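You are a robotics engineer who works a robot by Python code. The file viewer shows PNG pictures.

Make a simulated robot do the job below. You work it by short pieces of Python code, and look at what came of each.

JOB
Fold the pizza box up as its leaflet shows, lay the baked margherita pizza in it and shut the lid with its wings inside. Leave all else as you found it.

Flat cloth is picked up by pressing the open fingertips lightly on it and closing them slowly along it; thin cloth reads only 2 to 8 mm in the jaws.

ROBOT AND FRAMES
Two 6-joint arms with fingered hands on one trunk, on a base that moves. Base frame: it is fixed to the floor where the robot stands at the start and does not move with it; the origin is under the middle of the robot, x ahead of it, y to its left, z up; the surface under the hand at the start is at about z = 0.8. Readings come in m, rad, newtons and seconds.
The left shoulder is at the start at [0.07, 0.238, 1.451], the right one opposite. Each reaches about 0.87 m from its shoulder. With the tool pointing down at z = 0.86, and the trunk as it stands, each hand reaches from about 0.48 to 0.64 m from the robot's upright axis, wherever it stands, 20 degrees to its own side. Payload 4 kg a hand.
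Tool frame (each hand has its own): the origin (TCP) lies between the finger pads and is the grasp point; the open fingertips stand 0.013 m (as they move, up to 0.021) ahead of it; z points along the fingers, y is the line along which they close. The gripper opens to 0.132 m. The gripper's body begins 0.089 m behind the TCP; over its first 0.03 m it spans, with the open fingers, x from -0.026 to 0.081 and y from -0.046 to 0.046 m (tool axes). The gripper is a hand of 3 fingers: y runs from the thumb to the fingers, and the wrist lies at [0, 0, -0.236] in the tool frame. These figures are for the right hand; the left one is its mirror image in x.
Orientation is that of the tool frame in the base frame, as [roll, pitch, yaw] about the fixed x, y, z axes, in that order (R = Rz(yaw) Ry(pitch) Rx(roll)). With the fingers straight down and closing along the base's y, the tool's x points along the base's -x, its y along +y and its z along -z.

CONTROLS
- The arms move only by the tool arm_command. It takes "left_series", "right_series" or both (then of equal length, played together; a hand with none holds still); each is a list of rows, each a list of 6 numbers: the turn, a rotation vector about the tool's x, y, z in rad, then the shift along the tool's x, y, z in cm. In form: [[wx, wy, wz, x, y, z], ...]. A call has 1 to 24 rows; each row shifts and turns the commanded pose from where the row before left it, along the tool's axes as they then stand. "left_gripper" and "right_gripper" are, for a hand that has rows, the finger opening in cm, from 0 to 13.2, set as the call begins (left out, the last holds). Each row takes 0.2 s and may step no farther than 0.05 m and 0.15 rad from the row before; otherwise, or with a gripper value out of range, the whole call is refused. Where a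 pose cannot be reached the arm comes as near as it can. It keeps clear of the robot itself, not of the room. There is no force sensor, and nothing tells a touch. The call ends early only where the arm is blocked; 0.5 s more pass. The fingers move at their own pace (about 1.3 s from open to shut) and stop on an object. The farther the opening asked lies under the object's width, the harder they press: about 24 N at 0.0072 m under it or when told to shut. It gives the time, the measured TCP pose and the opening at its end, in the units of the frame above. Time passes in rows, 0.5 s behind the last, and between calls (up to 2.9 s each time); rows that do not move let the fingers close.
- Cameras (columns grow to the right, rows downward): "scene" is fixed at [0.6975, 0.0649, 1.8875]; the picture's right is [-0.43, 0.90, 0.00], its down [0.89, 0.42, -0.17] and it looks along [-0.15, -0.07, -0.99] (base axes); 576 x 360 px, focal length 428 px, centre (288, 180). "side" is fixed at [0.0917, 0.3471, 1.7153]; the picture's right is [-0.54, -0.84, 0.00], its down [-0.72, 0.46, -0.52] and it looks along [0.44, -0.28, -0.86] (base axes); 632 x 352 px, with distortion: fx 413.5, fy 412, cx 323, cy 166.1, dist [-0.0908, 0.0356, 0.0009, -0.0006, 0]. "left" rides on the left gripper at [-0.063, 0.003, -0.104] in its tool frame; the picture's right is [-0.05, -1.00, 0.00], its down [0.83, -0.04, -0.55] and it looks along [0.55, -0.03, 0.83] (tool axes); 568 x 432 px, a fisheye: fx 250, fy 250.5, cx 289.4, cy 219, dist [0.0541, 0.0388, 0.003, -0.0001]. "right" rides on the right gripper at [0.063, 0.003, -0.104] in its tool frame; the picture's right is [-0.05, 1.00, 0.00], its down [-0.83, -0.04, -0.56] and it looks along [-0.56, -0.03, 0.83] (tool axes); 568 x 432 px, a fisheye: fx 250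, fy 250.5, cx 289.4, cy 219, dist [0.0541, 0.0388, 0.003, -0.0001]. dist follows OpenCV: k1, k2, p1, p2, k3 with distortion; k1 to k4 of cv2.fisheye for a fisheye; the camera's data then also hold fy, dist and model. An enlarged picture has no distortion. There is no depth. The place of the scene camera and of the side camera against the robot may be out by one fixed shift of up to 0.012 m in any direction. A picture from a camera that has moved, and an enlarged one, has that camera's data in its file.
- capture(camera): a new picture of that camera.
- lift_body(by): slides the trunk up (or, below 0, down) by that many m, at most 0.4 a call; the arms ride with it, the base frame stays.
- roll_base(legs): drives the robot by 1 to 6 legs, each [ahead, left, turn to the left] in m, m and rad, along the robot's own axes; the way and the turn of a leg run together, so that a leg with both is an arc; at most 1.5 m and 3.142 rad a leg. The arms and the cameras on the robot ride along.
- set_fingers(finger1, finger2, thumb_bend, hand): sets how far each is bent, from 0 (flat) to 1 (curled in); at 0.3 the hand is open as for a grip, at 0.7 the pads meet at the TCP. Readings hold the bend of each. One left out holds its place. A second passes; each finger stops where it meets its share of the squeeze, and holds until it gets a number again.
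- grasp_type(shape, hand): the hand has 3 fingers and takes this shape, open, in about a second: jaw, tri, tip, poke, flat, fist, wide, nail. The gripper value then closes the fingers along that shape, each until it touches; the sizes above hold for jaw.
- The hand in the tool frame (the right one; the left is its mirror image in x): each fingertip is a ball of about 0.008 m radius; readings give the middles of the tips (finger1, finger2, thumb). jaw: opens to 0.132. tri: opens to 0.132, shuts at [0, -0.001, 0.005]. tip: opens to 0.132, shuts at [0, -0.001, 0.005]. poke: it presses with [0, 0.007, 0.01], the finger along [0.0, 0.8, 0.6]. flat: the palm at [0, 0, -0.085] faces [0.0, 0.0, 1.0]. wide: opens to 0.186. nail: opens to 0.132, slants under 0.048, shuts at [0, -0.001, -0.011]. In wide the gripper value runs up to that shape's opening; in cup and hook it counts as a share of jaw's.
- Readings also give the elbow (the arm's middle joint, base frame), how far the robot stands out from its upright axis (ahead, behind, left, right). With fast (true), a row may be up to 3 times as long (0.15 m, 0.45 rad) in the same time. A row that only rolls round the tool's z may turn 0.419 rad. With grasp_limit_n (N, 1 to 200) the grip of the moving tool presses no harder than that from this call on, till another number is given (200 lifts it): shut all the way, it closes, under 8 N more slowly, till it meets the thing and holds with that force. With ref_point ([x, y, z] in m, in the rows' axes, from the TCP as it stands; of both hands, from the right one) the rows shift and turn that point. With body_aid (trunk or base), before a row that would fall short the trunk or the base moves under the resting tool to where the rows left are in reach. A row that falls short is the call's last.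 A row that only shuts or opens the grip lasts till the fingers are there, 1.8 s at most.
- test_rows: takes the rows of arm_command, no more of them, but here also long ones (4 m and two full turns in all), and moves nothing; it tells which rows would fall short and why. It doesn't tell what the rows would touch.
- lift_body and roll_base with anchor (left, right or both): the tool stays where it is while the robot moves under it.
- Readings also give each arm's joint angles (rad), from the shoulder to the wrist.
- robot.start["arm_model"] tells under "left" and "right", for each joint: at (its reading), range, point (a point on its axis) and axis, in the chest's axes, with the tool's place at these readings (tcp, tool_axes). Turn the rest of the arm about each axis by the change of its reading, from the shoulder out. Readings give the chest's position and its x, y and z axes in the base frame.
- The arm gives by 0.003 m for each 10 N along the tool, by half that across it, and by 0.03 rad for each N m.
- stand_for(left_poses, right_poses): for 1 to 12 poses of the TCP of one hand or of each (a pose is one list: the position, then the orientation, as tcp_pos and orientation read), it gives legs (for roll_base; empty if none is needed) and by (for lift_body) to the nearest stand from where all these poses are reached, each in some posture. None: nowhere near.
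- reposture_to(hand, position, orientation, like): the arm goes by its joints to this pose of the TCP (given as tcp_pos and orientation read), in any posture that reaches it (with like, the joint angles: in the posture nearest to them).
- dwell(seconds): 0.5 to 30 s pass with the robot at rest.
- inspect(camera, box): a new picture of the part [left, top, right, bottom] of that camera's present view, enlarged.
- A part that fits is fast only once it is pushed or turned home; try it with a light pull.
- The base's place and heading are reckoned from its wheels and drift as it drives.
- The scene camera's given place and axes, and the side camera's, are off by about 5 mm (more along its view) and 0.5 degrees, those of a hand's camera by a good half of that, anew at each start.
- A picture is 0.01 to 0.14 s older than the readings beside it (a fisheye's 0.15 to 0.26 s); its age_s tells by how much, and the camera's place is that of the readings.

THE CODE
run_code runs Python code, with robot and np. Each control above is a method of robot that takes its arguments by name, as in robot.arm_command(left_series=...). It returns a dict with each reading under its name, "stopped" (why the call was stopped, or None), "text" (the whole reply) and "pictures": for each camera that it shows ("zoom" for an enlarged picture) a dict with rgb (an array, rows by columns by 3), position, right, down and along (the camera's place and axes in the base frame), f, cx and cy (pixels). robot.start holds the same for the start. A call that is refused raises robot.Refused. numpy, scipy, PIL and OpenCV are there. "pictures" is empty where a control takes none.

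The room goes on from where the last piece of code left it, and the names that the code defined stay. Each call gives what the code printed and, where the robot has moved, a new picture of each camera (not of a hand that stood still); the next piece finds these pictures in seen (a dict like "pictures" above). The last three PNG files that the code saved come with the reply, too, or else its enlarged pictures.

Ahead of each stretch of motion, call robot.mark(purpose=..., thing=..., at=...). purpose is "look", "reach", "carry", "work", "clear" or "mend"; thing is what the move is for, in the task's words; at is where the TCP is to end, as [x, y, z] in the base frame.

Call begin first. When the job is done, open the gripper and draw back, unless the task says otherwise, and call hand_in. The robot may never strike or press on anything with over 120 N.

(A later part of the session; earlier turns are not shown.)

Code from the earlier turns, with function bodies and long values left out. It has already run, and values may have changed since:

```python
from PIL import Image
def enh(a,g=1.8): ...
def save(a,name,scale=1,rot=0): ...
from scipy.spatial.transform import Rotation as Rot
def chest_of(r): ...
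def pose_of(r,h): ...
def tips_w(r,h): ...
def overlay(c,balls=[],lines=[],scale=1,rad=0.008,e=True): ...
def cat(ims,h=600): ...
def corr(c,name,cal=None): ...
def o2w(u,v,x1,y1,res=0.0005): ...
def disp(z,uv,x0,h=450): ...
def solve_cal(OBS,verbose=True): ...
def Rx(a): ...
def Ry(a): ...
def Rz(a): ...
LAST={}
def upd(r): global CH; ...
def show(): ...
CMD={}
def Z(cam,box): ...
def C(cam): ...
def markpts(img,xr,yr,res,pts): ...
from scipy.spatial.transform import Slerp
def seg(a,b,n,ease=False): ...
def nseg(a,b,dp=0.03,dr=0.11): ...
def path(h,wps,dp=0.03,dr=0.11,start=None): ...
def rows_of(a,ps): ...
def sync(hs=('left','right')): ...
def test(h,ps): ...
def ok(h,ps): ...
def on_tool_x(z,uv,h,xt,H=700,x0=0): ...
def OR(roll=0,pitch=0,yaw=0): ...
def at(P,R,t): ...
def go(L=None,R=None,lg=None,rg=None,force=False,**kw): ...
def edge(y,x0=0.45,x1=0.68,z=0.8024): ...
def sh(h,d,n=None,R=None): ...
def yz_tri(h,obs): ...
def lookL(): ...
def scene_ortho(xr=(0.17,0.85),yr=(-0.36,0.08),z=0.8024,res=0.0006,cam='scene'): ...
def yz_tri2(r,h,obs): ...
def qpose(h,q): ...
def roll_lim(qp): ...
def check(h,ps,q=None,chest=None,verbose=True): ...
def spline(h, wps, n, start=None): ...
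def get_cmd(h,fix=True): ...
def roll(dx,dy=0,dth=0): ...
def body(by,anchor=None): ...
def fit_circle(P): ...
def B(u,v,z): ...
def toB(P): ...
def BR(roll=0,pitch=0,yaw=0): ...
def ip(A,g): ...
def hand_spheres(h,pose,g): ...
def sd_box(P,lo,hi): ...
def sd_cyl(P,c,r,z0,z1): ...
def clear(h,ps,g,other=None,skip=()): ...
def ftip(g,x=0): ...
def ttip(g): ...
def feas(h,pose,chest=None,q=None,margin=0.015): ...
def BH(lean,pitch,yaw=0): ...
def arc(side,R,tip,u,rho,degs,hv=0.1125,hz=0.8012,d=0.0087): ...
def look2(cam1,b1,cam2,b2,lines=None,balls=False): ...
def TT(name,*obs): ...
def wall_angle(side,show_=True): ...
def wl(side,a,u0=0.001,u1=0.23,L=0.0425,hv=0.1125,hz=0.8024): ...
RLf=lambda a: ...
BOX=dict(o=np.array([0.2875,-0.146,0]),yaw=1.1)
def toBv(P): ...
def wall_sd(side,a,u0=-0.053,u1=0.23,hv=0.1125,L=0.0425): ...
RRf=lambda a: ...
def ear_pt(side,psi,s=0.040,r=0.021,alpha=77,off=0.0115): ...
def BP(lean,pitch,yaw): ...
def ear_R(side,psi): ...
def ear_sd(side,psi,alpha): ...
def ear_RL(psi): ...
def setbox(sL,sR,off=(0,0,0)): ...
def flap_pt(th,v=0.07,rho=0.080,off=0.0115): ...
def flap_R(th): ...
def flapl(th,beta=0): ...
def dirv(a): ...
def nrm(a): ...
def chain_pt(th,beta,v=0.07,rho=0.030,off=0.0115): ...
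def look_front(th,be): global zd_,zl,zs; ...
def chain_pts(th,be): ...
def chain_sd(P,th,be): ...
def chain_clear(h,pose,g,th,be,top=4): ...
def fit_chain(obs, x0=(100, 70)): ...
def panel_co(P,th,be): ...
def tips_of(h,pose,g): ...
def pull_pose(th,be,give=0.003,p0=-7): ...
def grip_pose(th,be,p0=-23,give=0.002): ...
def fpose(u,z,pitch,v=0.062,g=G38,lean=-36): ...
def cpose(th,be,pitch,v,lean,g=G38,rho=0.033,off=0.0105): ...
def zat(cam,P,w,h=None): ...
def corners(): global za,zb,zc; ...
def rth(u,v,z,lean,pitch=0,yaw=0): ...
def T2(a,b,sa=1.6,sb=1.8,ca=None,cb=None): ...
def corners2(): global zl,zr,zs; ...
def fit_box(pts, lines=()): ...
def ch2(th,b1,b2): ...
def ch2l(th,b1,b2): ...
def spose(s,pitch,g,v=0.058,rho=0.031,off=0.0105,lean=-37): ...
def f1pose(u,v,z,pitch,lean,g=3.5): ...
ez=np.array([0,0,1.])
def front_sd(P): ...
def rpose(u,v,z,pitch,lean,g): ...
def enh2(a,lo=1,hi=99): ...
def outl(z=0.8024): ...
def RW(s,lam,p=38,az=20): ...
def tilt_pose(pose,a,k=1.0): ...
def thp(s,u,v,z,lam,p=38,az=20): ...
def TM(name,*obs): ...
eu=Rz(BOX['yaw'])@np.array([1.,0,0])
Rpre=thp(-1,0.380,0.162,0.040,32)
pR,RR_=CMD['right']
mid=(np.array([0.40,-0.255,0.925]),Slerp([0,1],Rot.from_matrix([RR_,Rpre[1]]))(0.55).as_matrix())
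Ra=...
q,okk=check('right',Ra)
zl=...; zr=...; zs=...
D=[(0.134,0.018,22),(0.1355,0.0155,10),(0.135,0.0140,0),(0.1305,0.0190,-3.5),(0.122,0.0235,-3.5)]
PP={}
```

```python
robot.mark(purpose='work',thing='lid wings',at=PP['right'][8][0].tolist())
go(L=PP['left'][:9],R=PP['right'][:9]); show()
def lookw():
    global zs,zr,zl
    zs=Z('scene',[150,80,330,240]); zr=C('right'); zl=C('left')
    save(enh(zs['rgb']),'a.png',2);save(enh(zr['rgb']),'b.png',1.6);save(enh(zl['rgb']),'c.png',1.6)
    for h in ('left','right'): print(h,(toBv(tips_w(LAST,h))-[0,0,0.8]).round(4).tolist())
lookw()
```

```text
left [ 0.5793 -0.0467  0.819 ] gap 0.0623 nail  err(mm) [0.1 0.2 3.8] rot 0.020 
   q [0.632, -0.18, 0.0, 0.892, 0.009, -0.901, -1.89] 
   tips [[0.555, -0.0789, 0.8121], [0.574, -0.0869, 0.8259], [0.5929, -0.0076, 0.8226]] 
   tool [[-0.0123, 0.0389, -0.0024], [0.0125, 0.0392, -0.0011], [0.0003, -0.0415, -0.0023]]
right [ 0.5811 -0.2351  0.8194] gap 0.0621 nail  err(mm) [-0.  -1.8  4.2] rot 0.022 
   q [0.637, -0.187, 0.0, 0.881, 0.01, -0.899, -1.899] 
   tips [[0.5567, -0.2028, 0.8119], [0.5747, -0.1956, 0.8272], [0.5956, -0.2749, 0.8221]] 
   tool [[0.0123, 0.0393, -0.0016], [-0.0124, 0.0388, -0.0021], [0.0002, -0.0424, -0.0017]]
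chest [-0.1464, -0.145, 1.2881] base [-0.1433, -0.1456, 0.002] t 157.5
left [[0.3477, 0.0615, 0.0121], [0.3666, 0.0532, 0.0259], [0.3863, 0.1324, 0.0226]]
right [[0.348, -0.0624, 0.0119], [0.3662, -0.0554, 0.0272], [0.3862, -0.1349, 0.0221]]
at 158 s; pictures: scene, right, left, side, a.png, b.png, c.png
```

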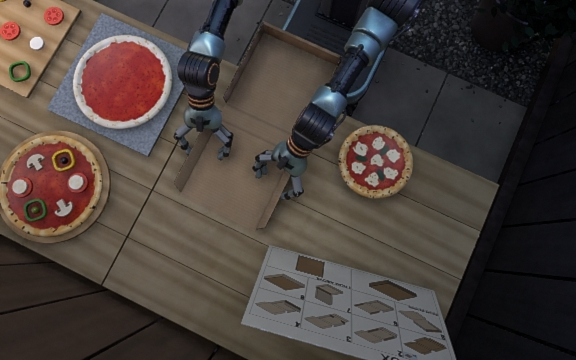

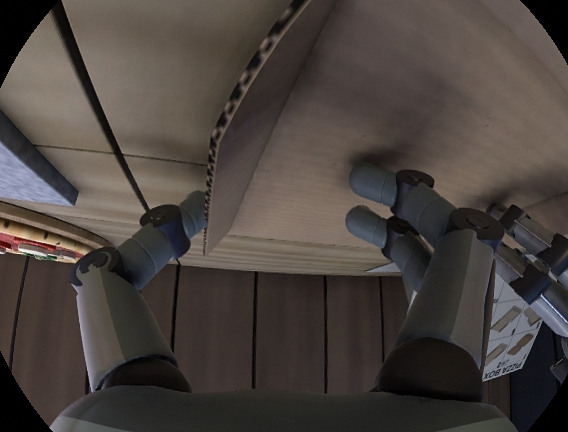

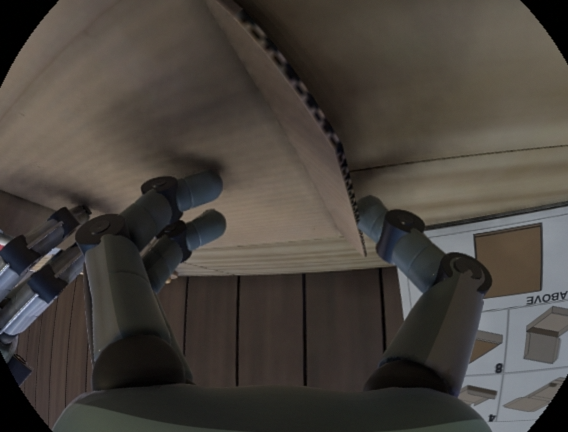

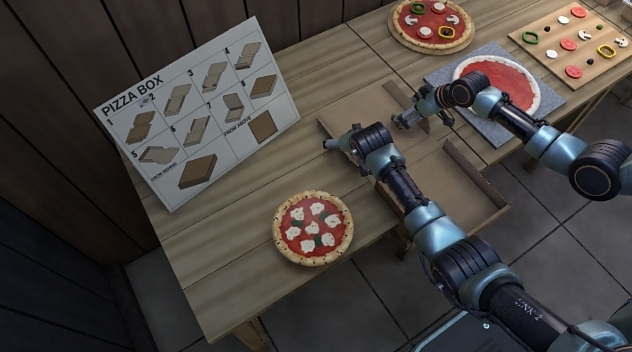

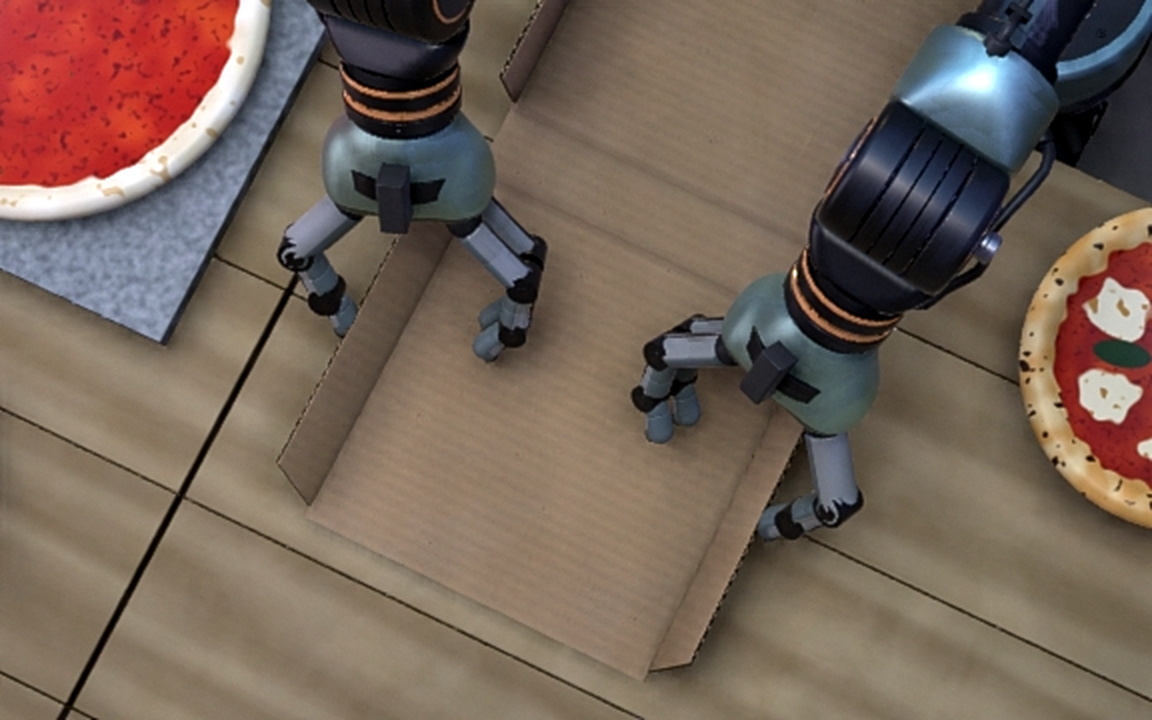

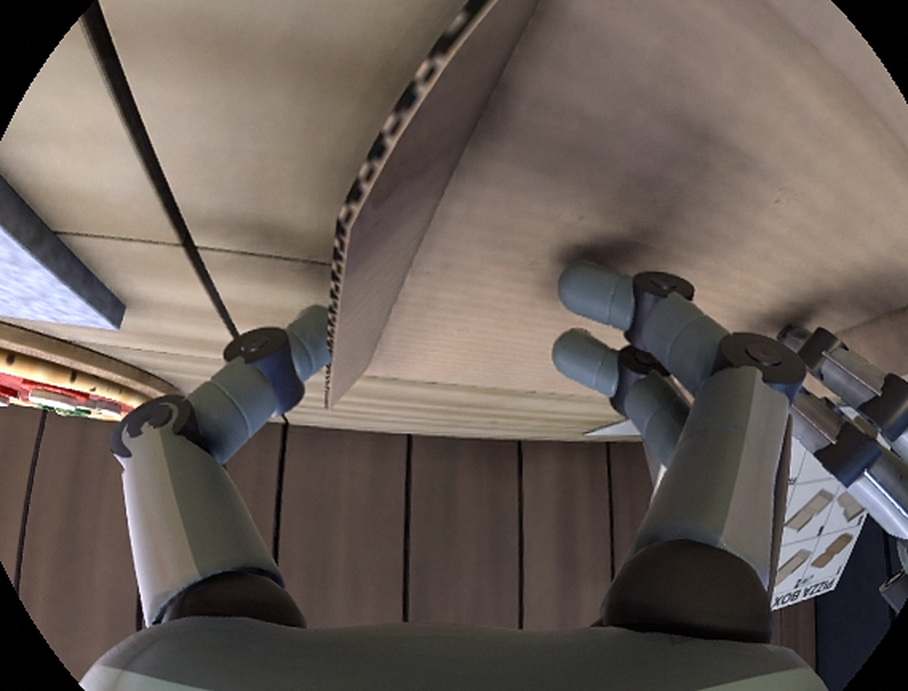

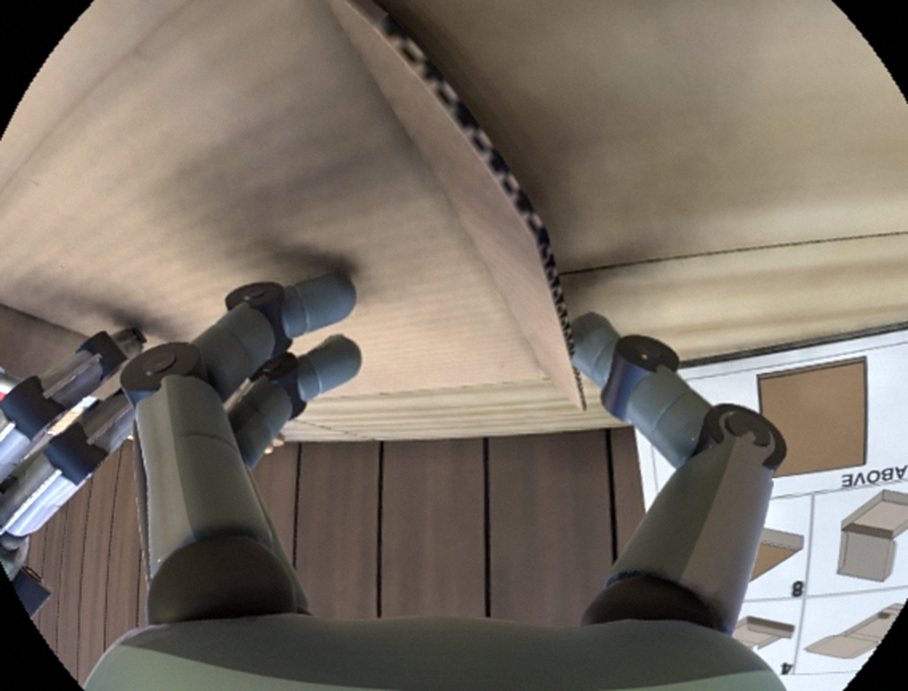

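```python
D=[(0.1215,0.0260,-3),(0.1125,0.0290,0),(0.1045,0.0295,2.5),(0.0975,0.0280,4.5)]
for h,s in (('left',1),('right',-1)):
    PP[h]=spline(h,[thp(s,0.385,v,z,lam,38,21) for v,z,lam in D],7); check(h,PP[h])
clear('left',PP['left'],6.2,(PP['right'],6.2),skip=('flap',))
robot.mark(purpose='work',thing='lid wings',at=PP['right'][-1][0].tolist())
go(L=PP['left'],R=PP['right']); show(); lookw()
```

```text
left n 7 jmargin 0.20 body 0.050 elbow 0.86 err 0.0000 jump 0.04 bad [] q [ 0.65 -0.2   0.    0.86  0.11 -0.87 -1.88]
right n 7 jmargin 0.20 body 0.047 elbow 0.83 err 0.0000 jump 0.05 bad [] q [ 0.66 -0.21  0.    0.84  0.11 -0.86 -1.89]
left clear: {'table': '4mm@0 f1_0', 'wallL': '20mm@0 cam', 'hand': '6mm@6 f2_1'}
left [ 0.5816 -0.0758  0.8292] gap 0.0623 nail  err(mm) [2.1 4.  0. ] rot 0.011 
   q [0.623, -0.197, 0.0, 0.916, 0.096, -0.897, -1.88] 
   tips [[0.5585, -0.1091, 0.8254], [0.5766, -0.1151, 0.8405], [0.5943, -0.0376, 0.8288]] 
   tool [[-0.0118, 0.0389, -0.0014], [0.0125, 0.0392, -0.0011], [0.0003, -0.0402, -0.0026]]
right [ 0.5801 -0.2054  0.8293] gap 0.062 nail  err(mm) [-0.7 -5.   0.1] rot 0.013 
   q [0.628, -0.208, 0.0, 0.908, 0.089, -0.897, -1.883] 
   tips [[0.5568, -0.1725, 0.8256], [0.574, -0.1669, 0.8412], [0.5936, -0.2428, 0.8288]] 
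   tool [[0.0115, 0.0388, -0.0014], [-0.0124, 0.0388, -0.0021], [-0.0005, -0.0397, -0.0022]]
chest [-0.1437, -0.1471, 1.2871] base [-0.1433, -0.1456, 0.002] t 159.7
left [[0.3508, 0.0313, 0.0254], [0.3688, 0.0251, 0.0405], [0.3874, 0.1024, 0.0288]]
right [[0.3484, -0.0322, 0.0256], [0.3657, -0.0267, 0.0412], [0.3845, -0.1028, 0.0288]]
at 160 s; pictures: scene, right, left, side, a.png, b.png, c.png
```

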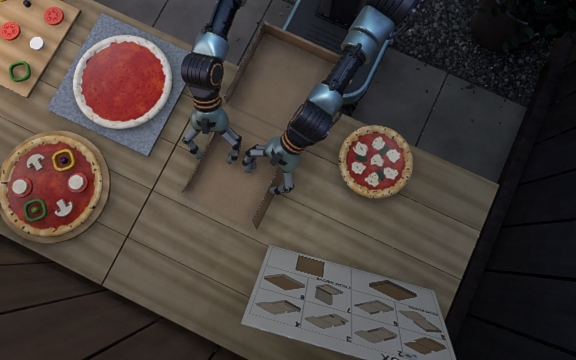

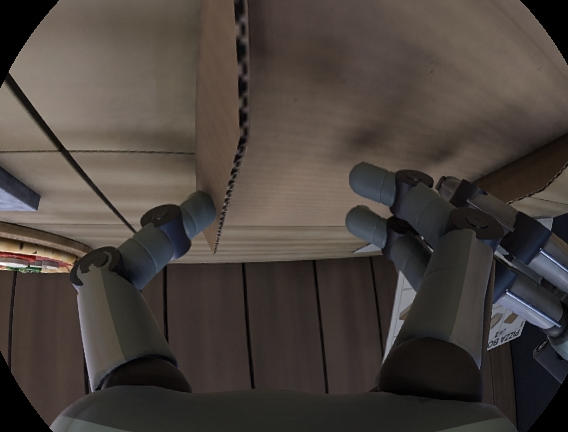

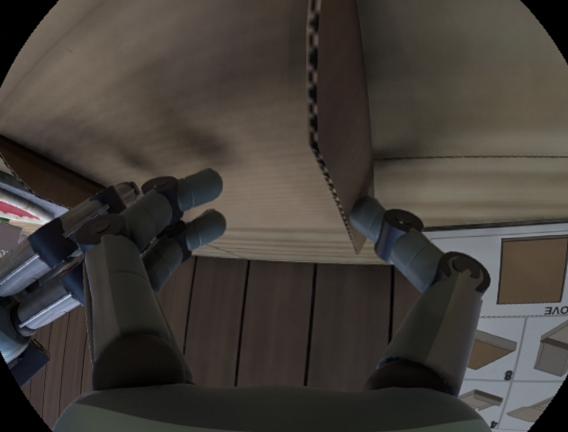

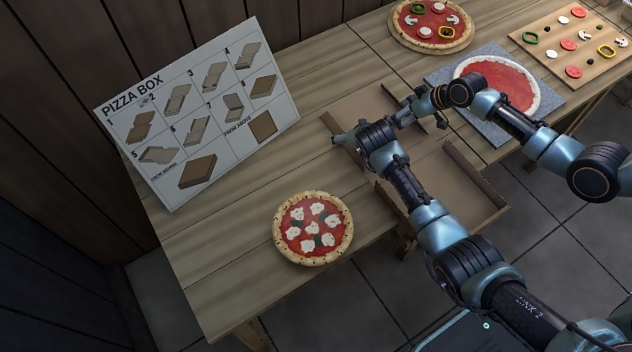

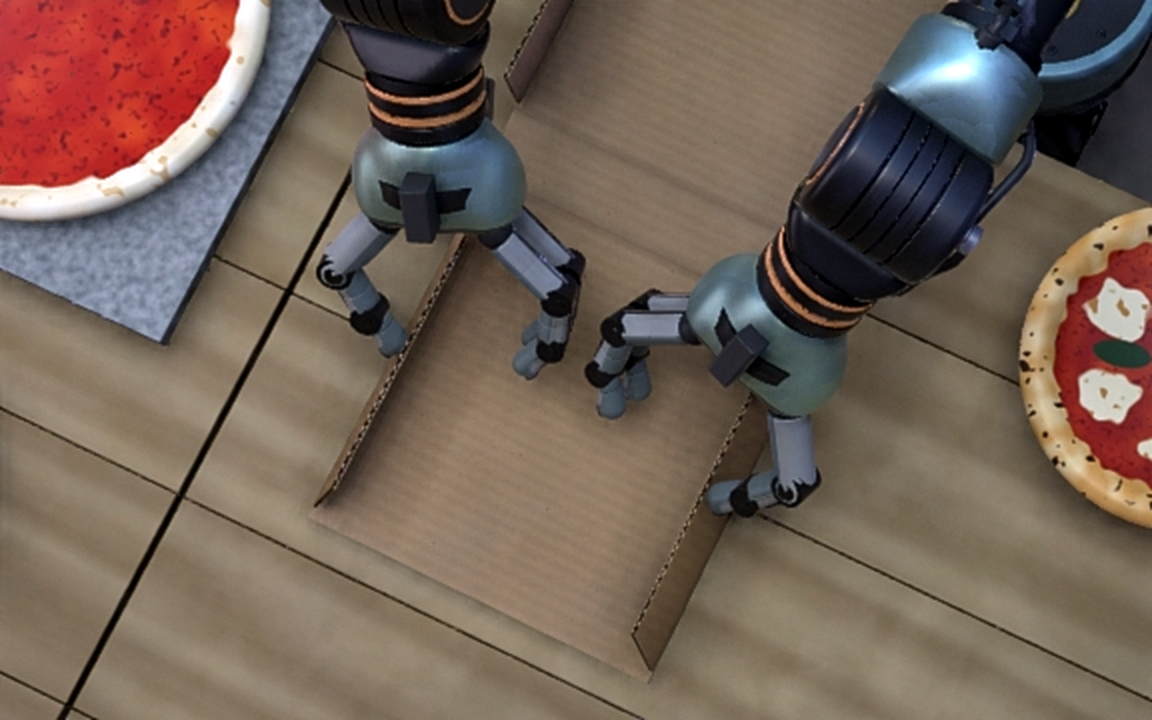

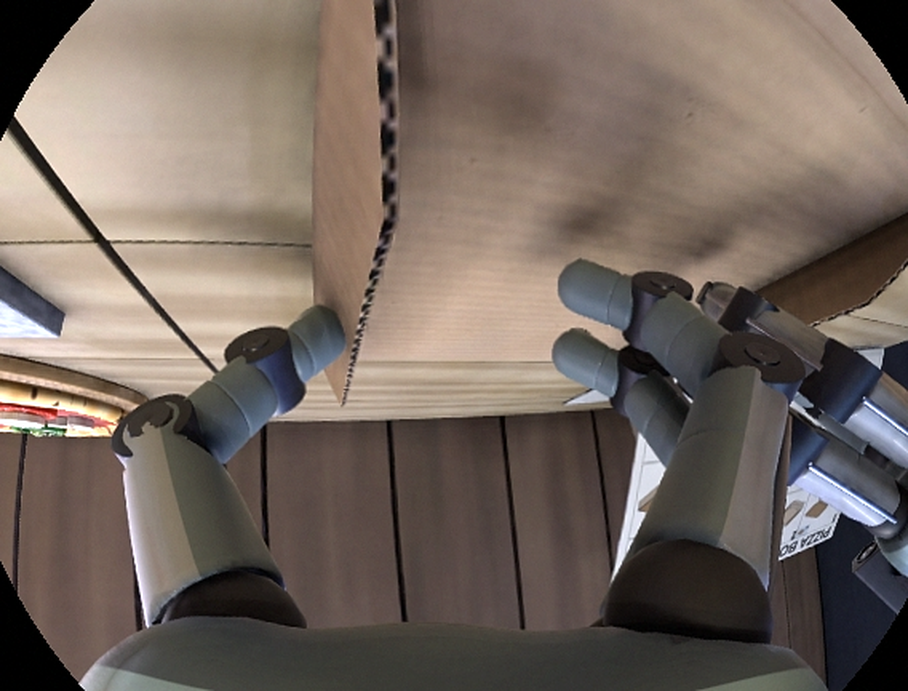

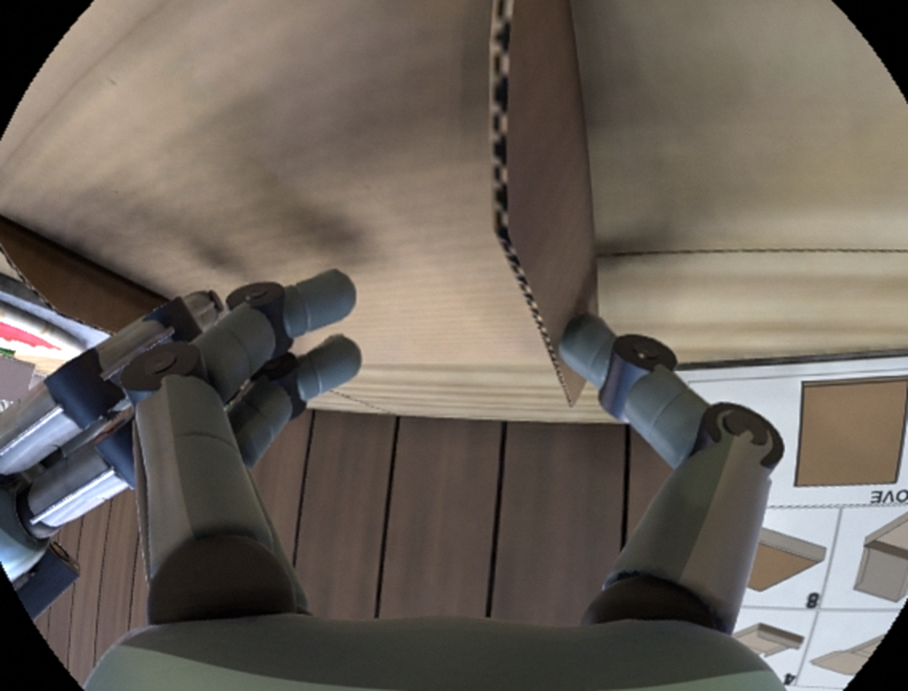

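```python
for h,s in (('left',1),('right',-1)):
    PP[h]=spline(h,[thp(s,0.385,0.106,0.0305,4,38,21),thp(s,0.385,0.1125,0.0315,4,38,21)],3); check(h,PP[h])
robot.mark(purpose='work',thing='lid wings',at=PP['right'][-1][0].tolist())
go(L=PP['left'],R=PP['right']); show()
lookw()
```

```text
left n 3 jmargin 0.21 body 0.053 elbow 0.91 err 0.0000 jump 0.01 bad [] q [ 0.62 -0.18  0.    0.93  0.13 -0.91 -1.9 ]
right n 3 jmargin 0.20 body 0.044 elbow 0.88 err 0.0000 jump 0.03 bad [] q [ 0.64 -0.19  0.    0.9   0.12 -0.9  -1.9 ]
left [ 0.5799 -0.0637  0.832 ] gap 0.0619 nail  err(mm) [ 0.5  1.1 -0.4] rot 0.007 
   q [0.611, -0.18, 0.0, 0.951, 0.112, -0.922, -1.895] 
   tips [[0.5568, -0.0969, 0.8279], [0.5747, -0.103, 0.8431], [0.5914, -0.029, 0.8301]] 
   tool [[-0.0118, 0.0389, -0.0014], [0.0125, 0.0392, -0.0011], [-0.001, -0.0366, -0.0011]]
right [ 0.581  -0.2184  0.8324] gap 0.0619 nail  err(mm) [ 0.1 -3.   0. ] rot 0.007 
   q [0.616, -0.187, 0.0, 0.937, 0.117, -0.913, -1.902] 
   tips [[0.5577, -0.1855, 0.8286], [0.5748, -0.1799, 0.8443], [0.5923, -0.2532, 0.8318]] 
   tool [[0.0115, 0.0388, -0.0014], [-0.0124, 0.0388, -0.0021], [0.0006, -0.0365, -0.0026]]
chest [-0.1438, -0.147, 1.2871] base [-0.1433, -0.1456, 0.002] t 160.8
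left [[0.3492, 0.0435, 0.0279], [0.3671, 0.0372, 0.0431], [0.3845, 0.111, 0.0301]]
right [[0.3492, -0.0452, 0.0286], [0.3664, -0.0397, 0.0443], [0.3831, -0.1132, 0.0318]]
at 162 s; pictures: scene, right, left, side, a.png, b.png, c.png
```

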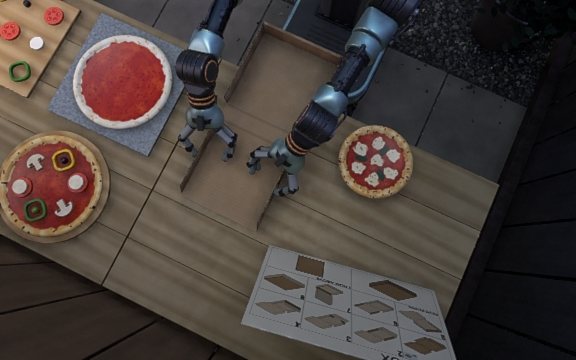

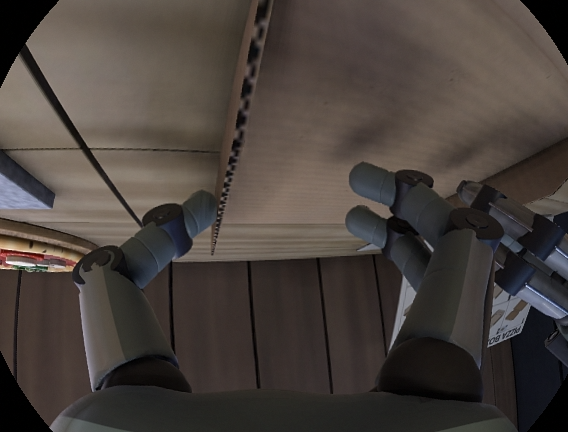

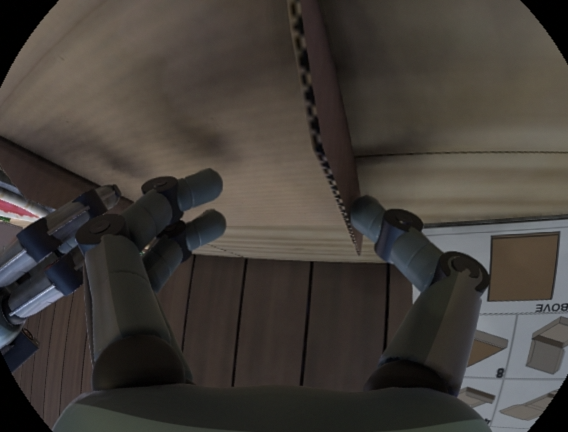

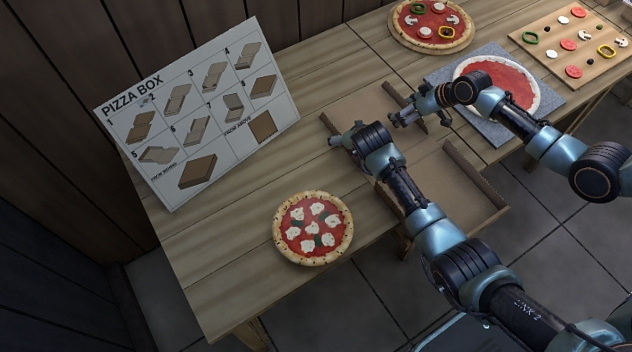

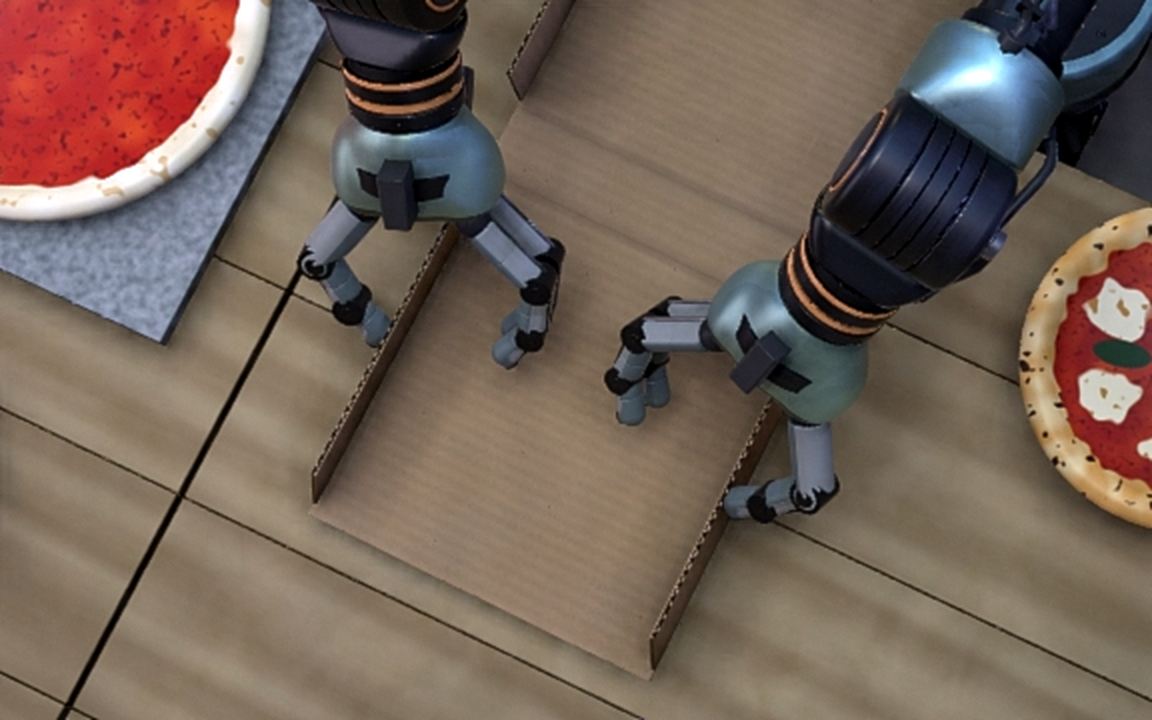

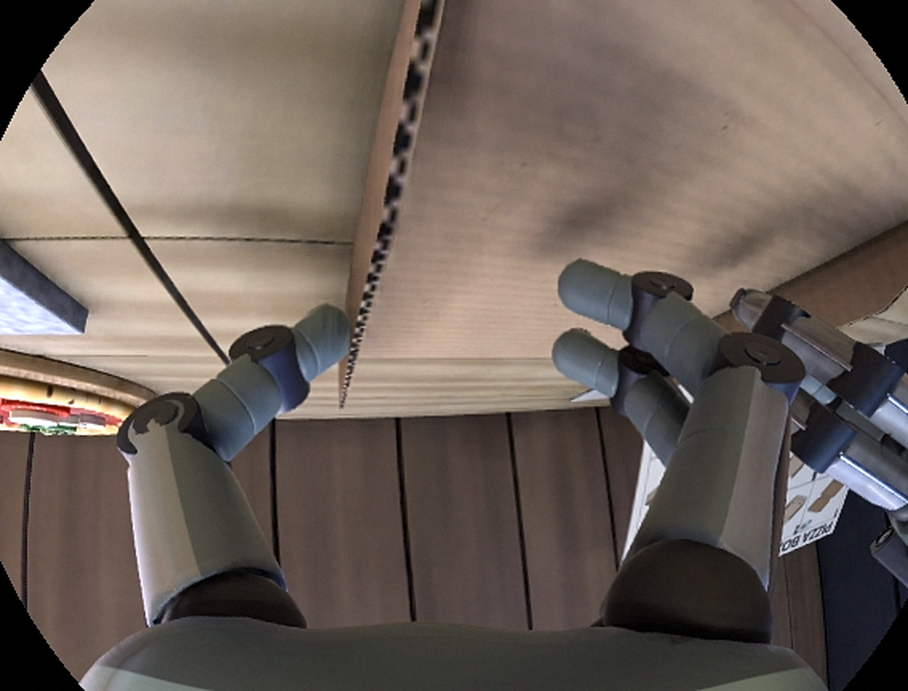

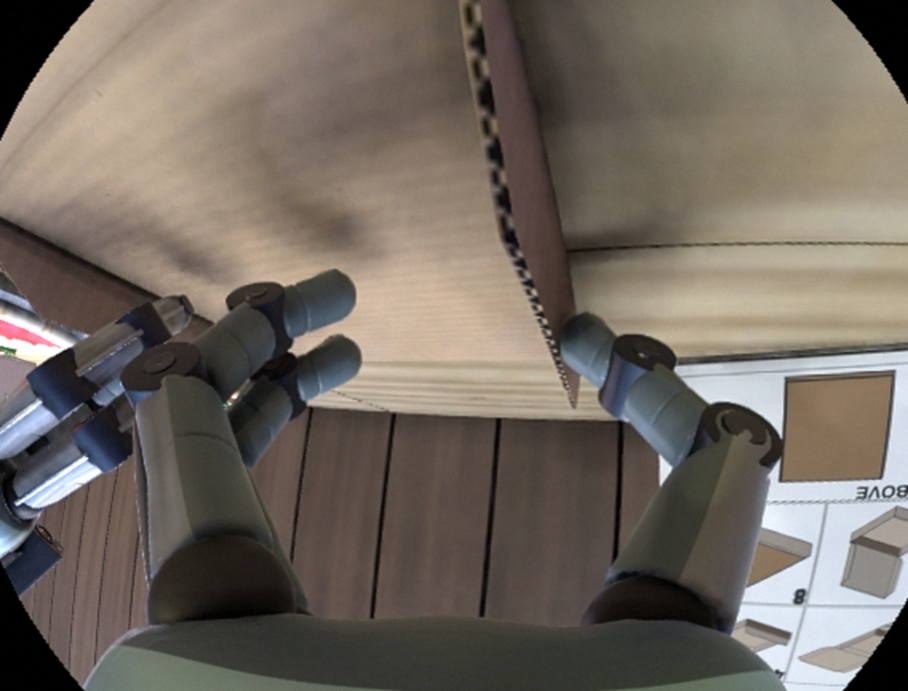

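```python
a=C('scene'); b=C('side')
Image.fromarray(a['rgb']).resize((1152,720),Image.LANCZOS).save('a.png')
Image.fromarray(b['rgb']).resize((1264,704),Image.LANCZOS).save('b.png')
```

```text
at 162 s; pictures: a.png, b.png
```

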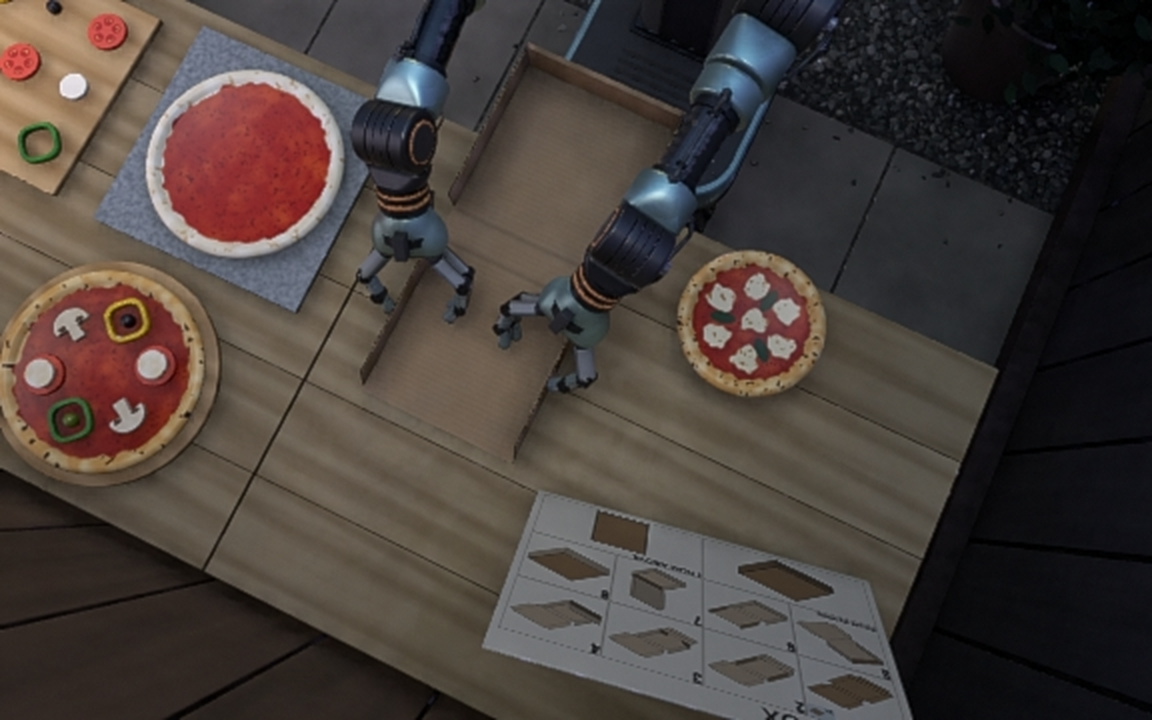

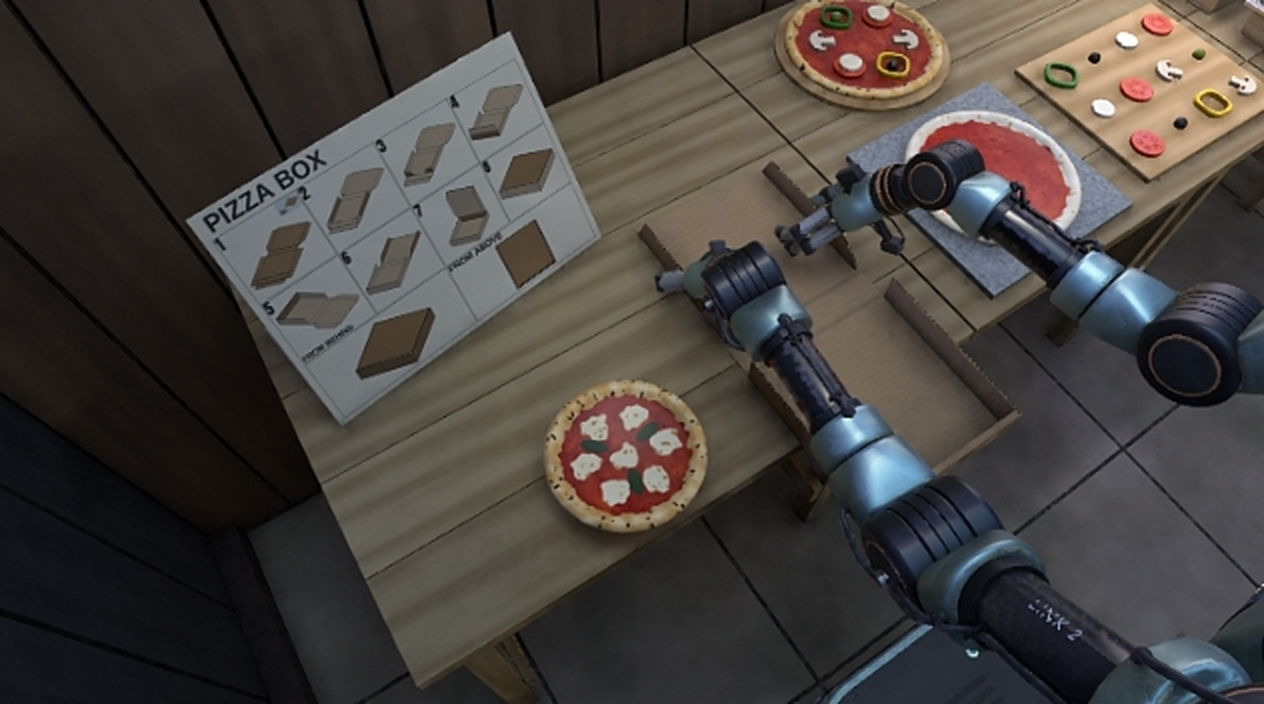

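```python
sh=np.array([1,0.002,0])
for h in ('left','right'):
    p,R=pose_of(LAST,h)
    clear(h,[(p+sh*d,R) for d in np.linspace(0,0.14,8)],6.2,skip=('wallL','wallR','flap'))
z=Z('side',[215,60,300,150]); save(enh(z['rgb']),'a.png',2)
z=Z('side',[140,120,240,200]); save(enh(z['rgb']),'b.png',2)
```

```text
left clear: {'table': '19mm@0 f1_0', 'leaflet': '17mm@7 th_1'}
right clear: {'table': '20mm@0 f1_0'}
at 162 s; pictures: a.png, b.png
```

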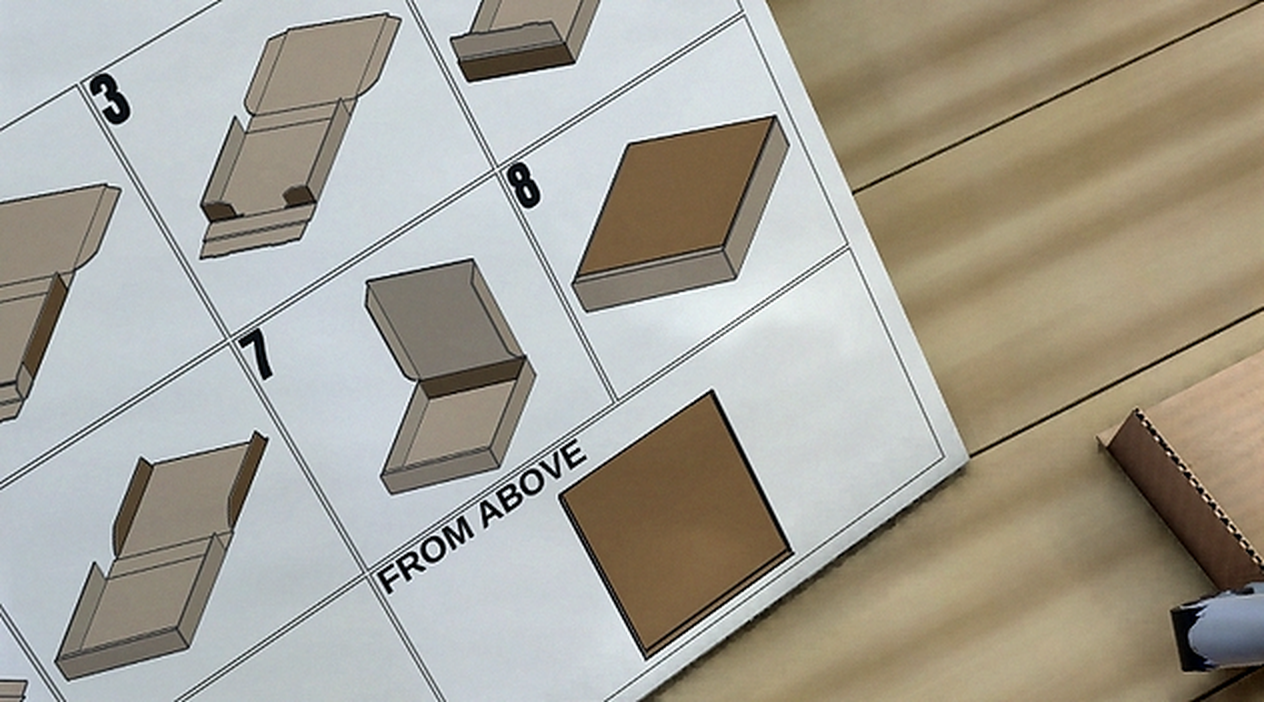

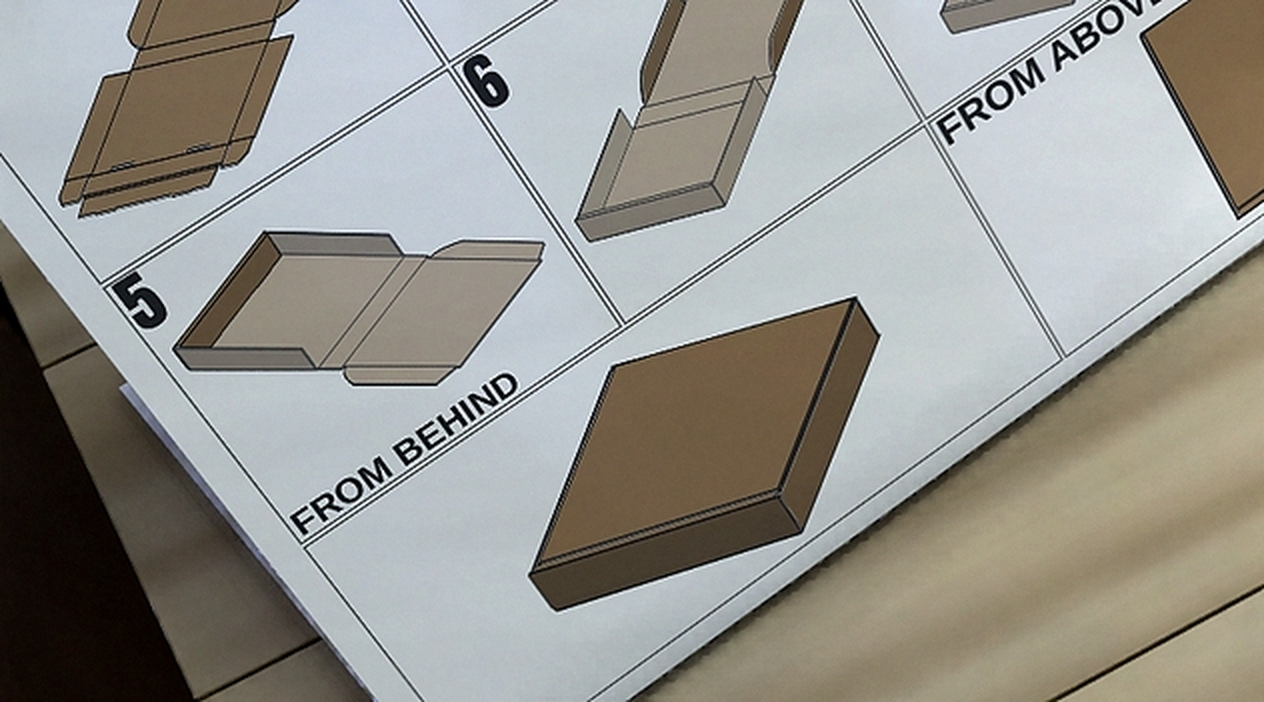

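```python
robot.mark(purpose='carry',thing='pizza box, slid fully onto the table',at=[0.717,-0.072,0.832])
r=roll(0.137,-0.008)
show()
BOX['o']=BOX['o']+np.array([0.137,-0.008,0])
a=C('scene'); b=C('side')
save(overlay(a,balls=list(tips_w(LAST,'left'))+list(tips_w(LAST,'right')),lines=outl(),scale=2),'a.png')
save(overlay(b,balls=list(tips_w(LAST,'left'))+list(tips_w(LAST,'right')),lines=outl(),scale=2),'b.png')
```

```text
left robot cmd - mine (mm) [-1.  -1.9  0.2] rot [-0.0079 -0.0021  0.0006]
right robot cmd - mine (mm) [-0.8  2.7  0.6] rot [0.0021 0.0002 0.0054]
left [ 0.7184 -0.0701  0.8318] gap 0.0619 nail  err(mm) [ 1.   1.9 -0.2] rot 0.008 
   q [0.611, -0.178, 0.0, 0.949, 0.115, -0.92, -1.897] 
   tips [[0.6952, -0.1033, 0.8277], [0.7132, -0.1094, 0.8428], [0.7315, -0.0323, 0.8313]] 
   tool [[-0.0118, 0.0389, -0.0014], [0.0125, 0.0392, -0.0011], [0.0004, -0.04, -0.0021]]
right [ 0.7199 -0.2262  0.8317] gap 0.0621 nail  err(mm) [ 0.8 -2.7 -0.6] rot 0.006 
   q [0.618, -0.187, 0.0, 0.935, 0.117, -0.911, -1.902] 
   tips [[0.6966, -0.1933, 0.8279], [0.7137, -0.1877, 0.8436], [0.7327, -0.2639, 0.8314]] 
   tool [[0.0115, 0.0388, -0.0014], [-0.0124, 0.0388, -0.0021], [0.0, -0.0397, -0.0029]]
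chest [-0.0041, -0.1546, 1.2877] base [-0.0095, -0.1527, 0.001] t 167.2
at 167 s; pictures: scene, right, left, side, a.png, b.png
```

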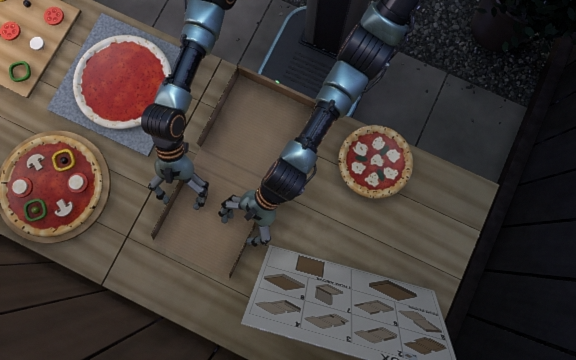

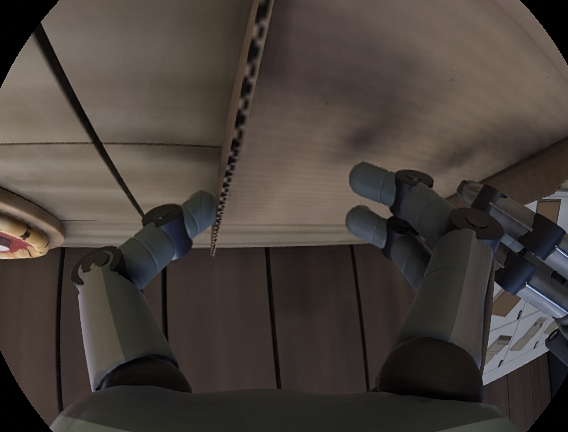

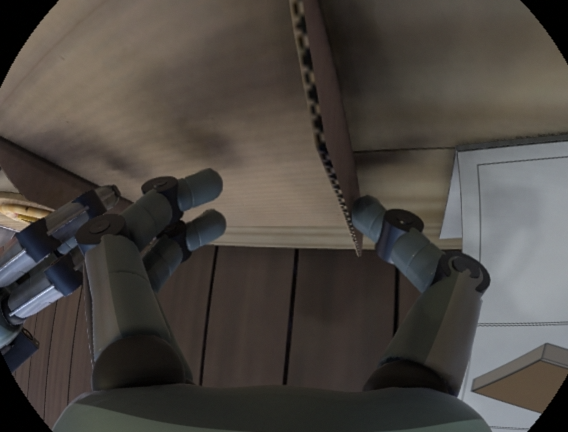

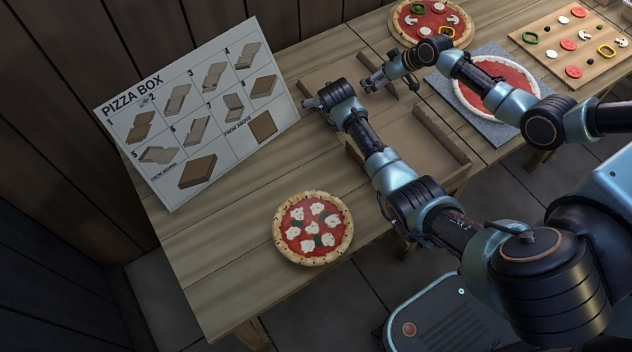

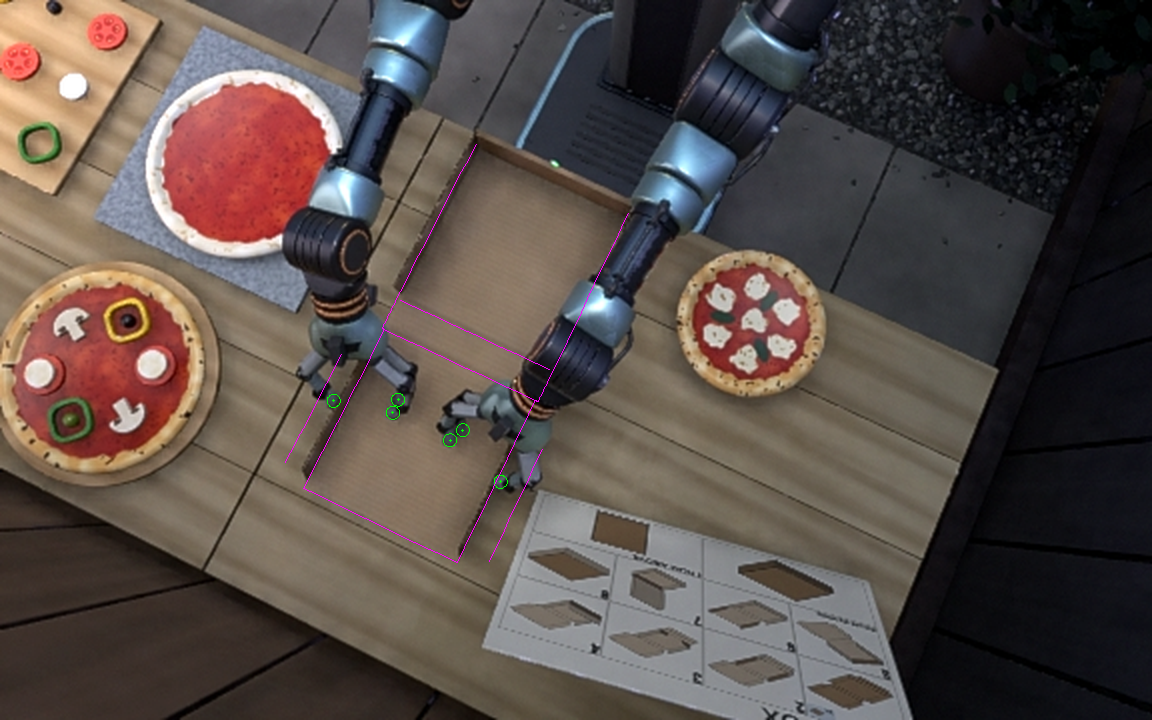

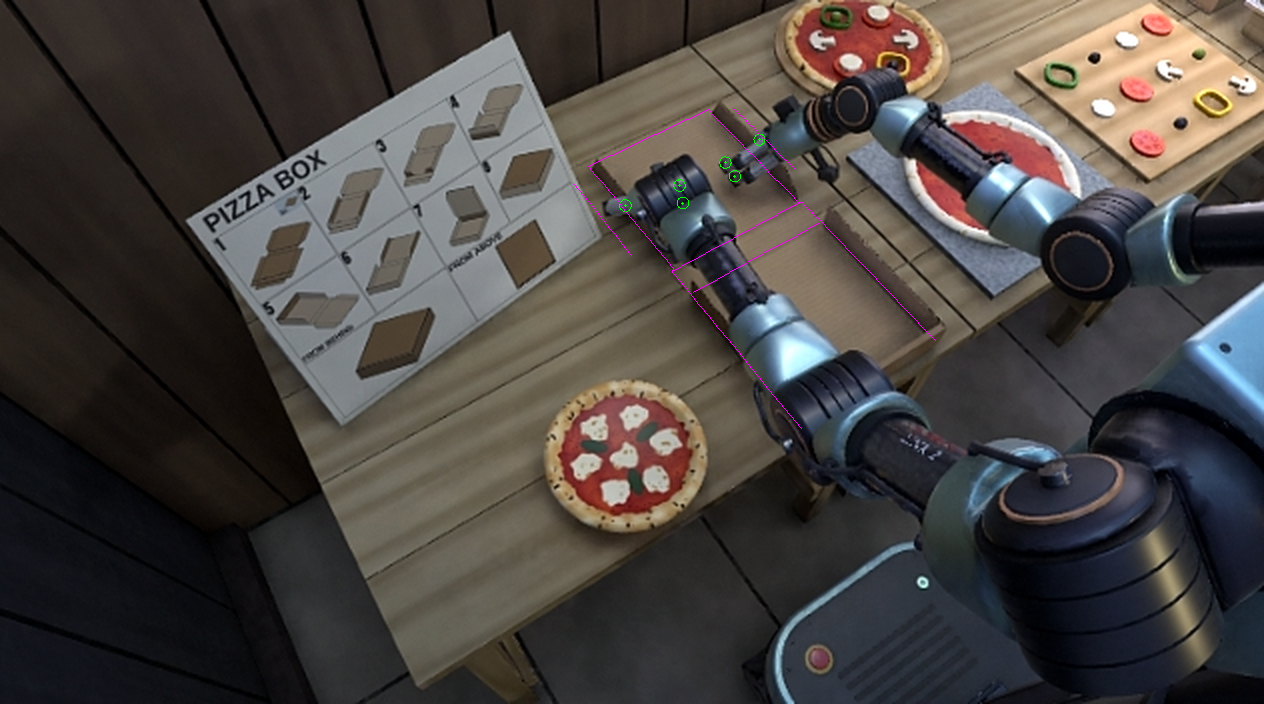

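```python
print(LAST['chest axes'])
tl=list(tips_w(LAST,'left'));tr=list(tips_w(LAST,'right'))
z1=zat('scene',B(0.40,0,0.82),150); save(overlay(z1,balls=tl+tr,lines=outl(),scale=2),'a.png')
z2=zat('side',B(0.40,0,0.82),130); save(overlay(z2,balls=tl+tr,lines=outl(),scale=2),'b.png')
z3=zat('scene',B(0.12,0,0.82),180); save(overlay(z3,lines=outl(),scale=2),'c.png')
```

```text
[[1.0, 0.0031, -0.0038], [-0.0031, 1.0, 0.0], [0.0038, 0.0, 1.0]]
at 167 s; pictures: a.png, b.png, c.png
```

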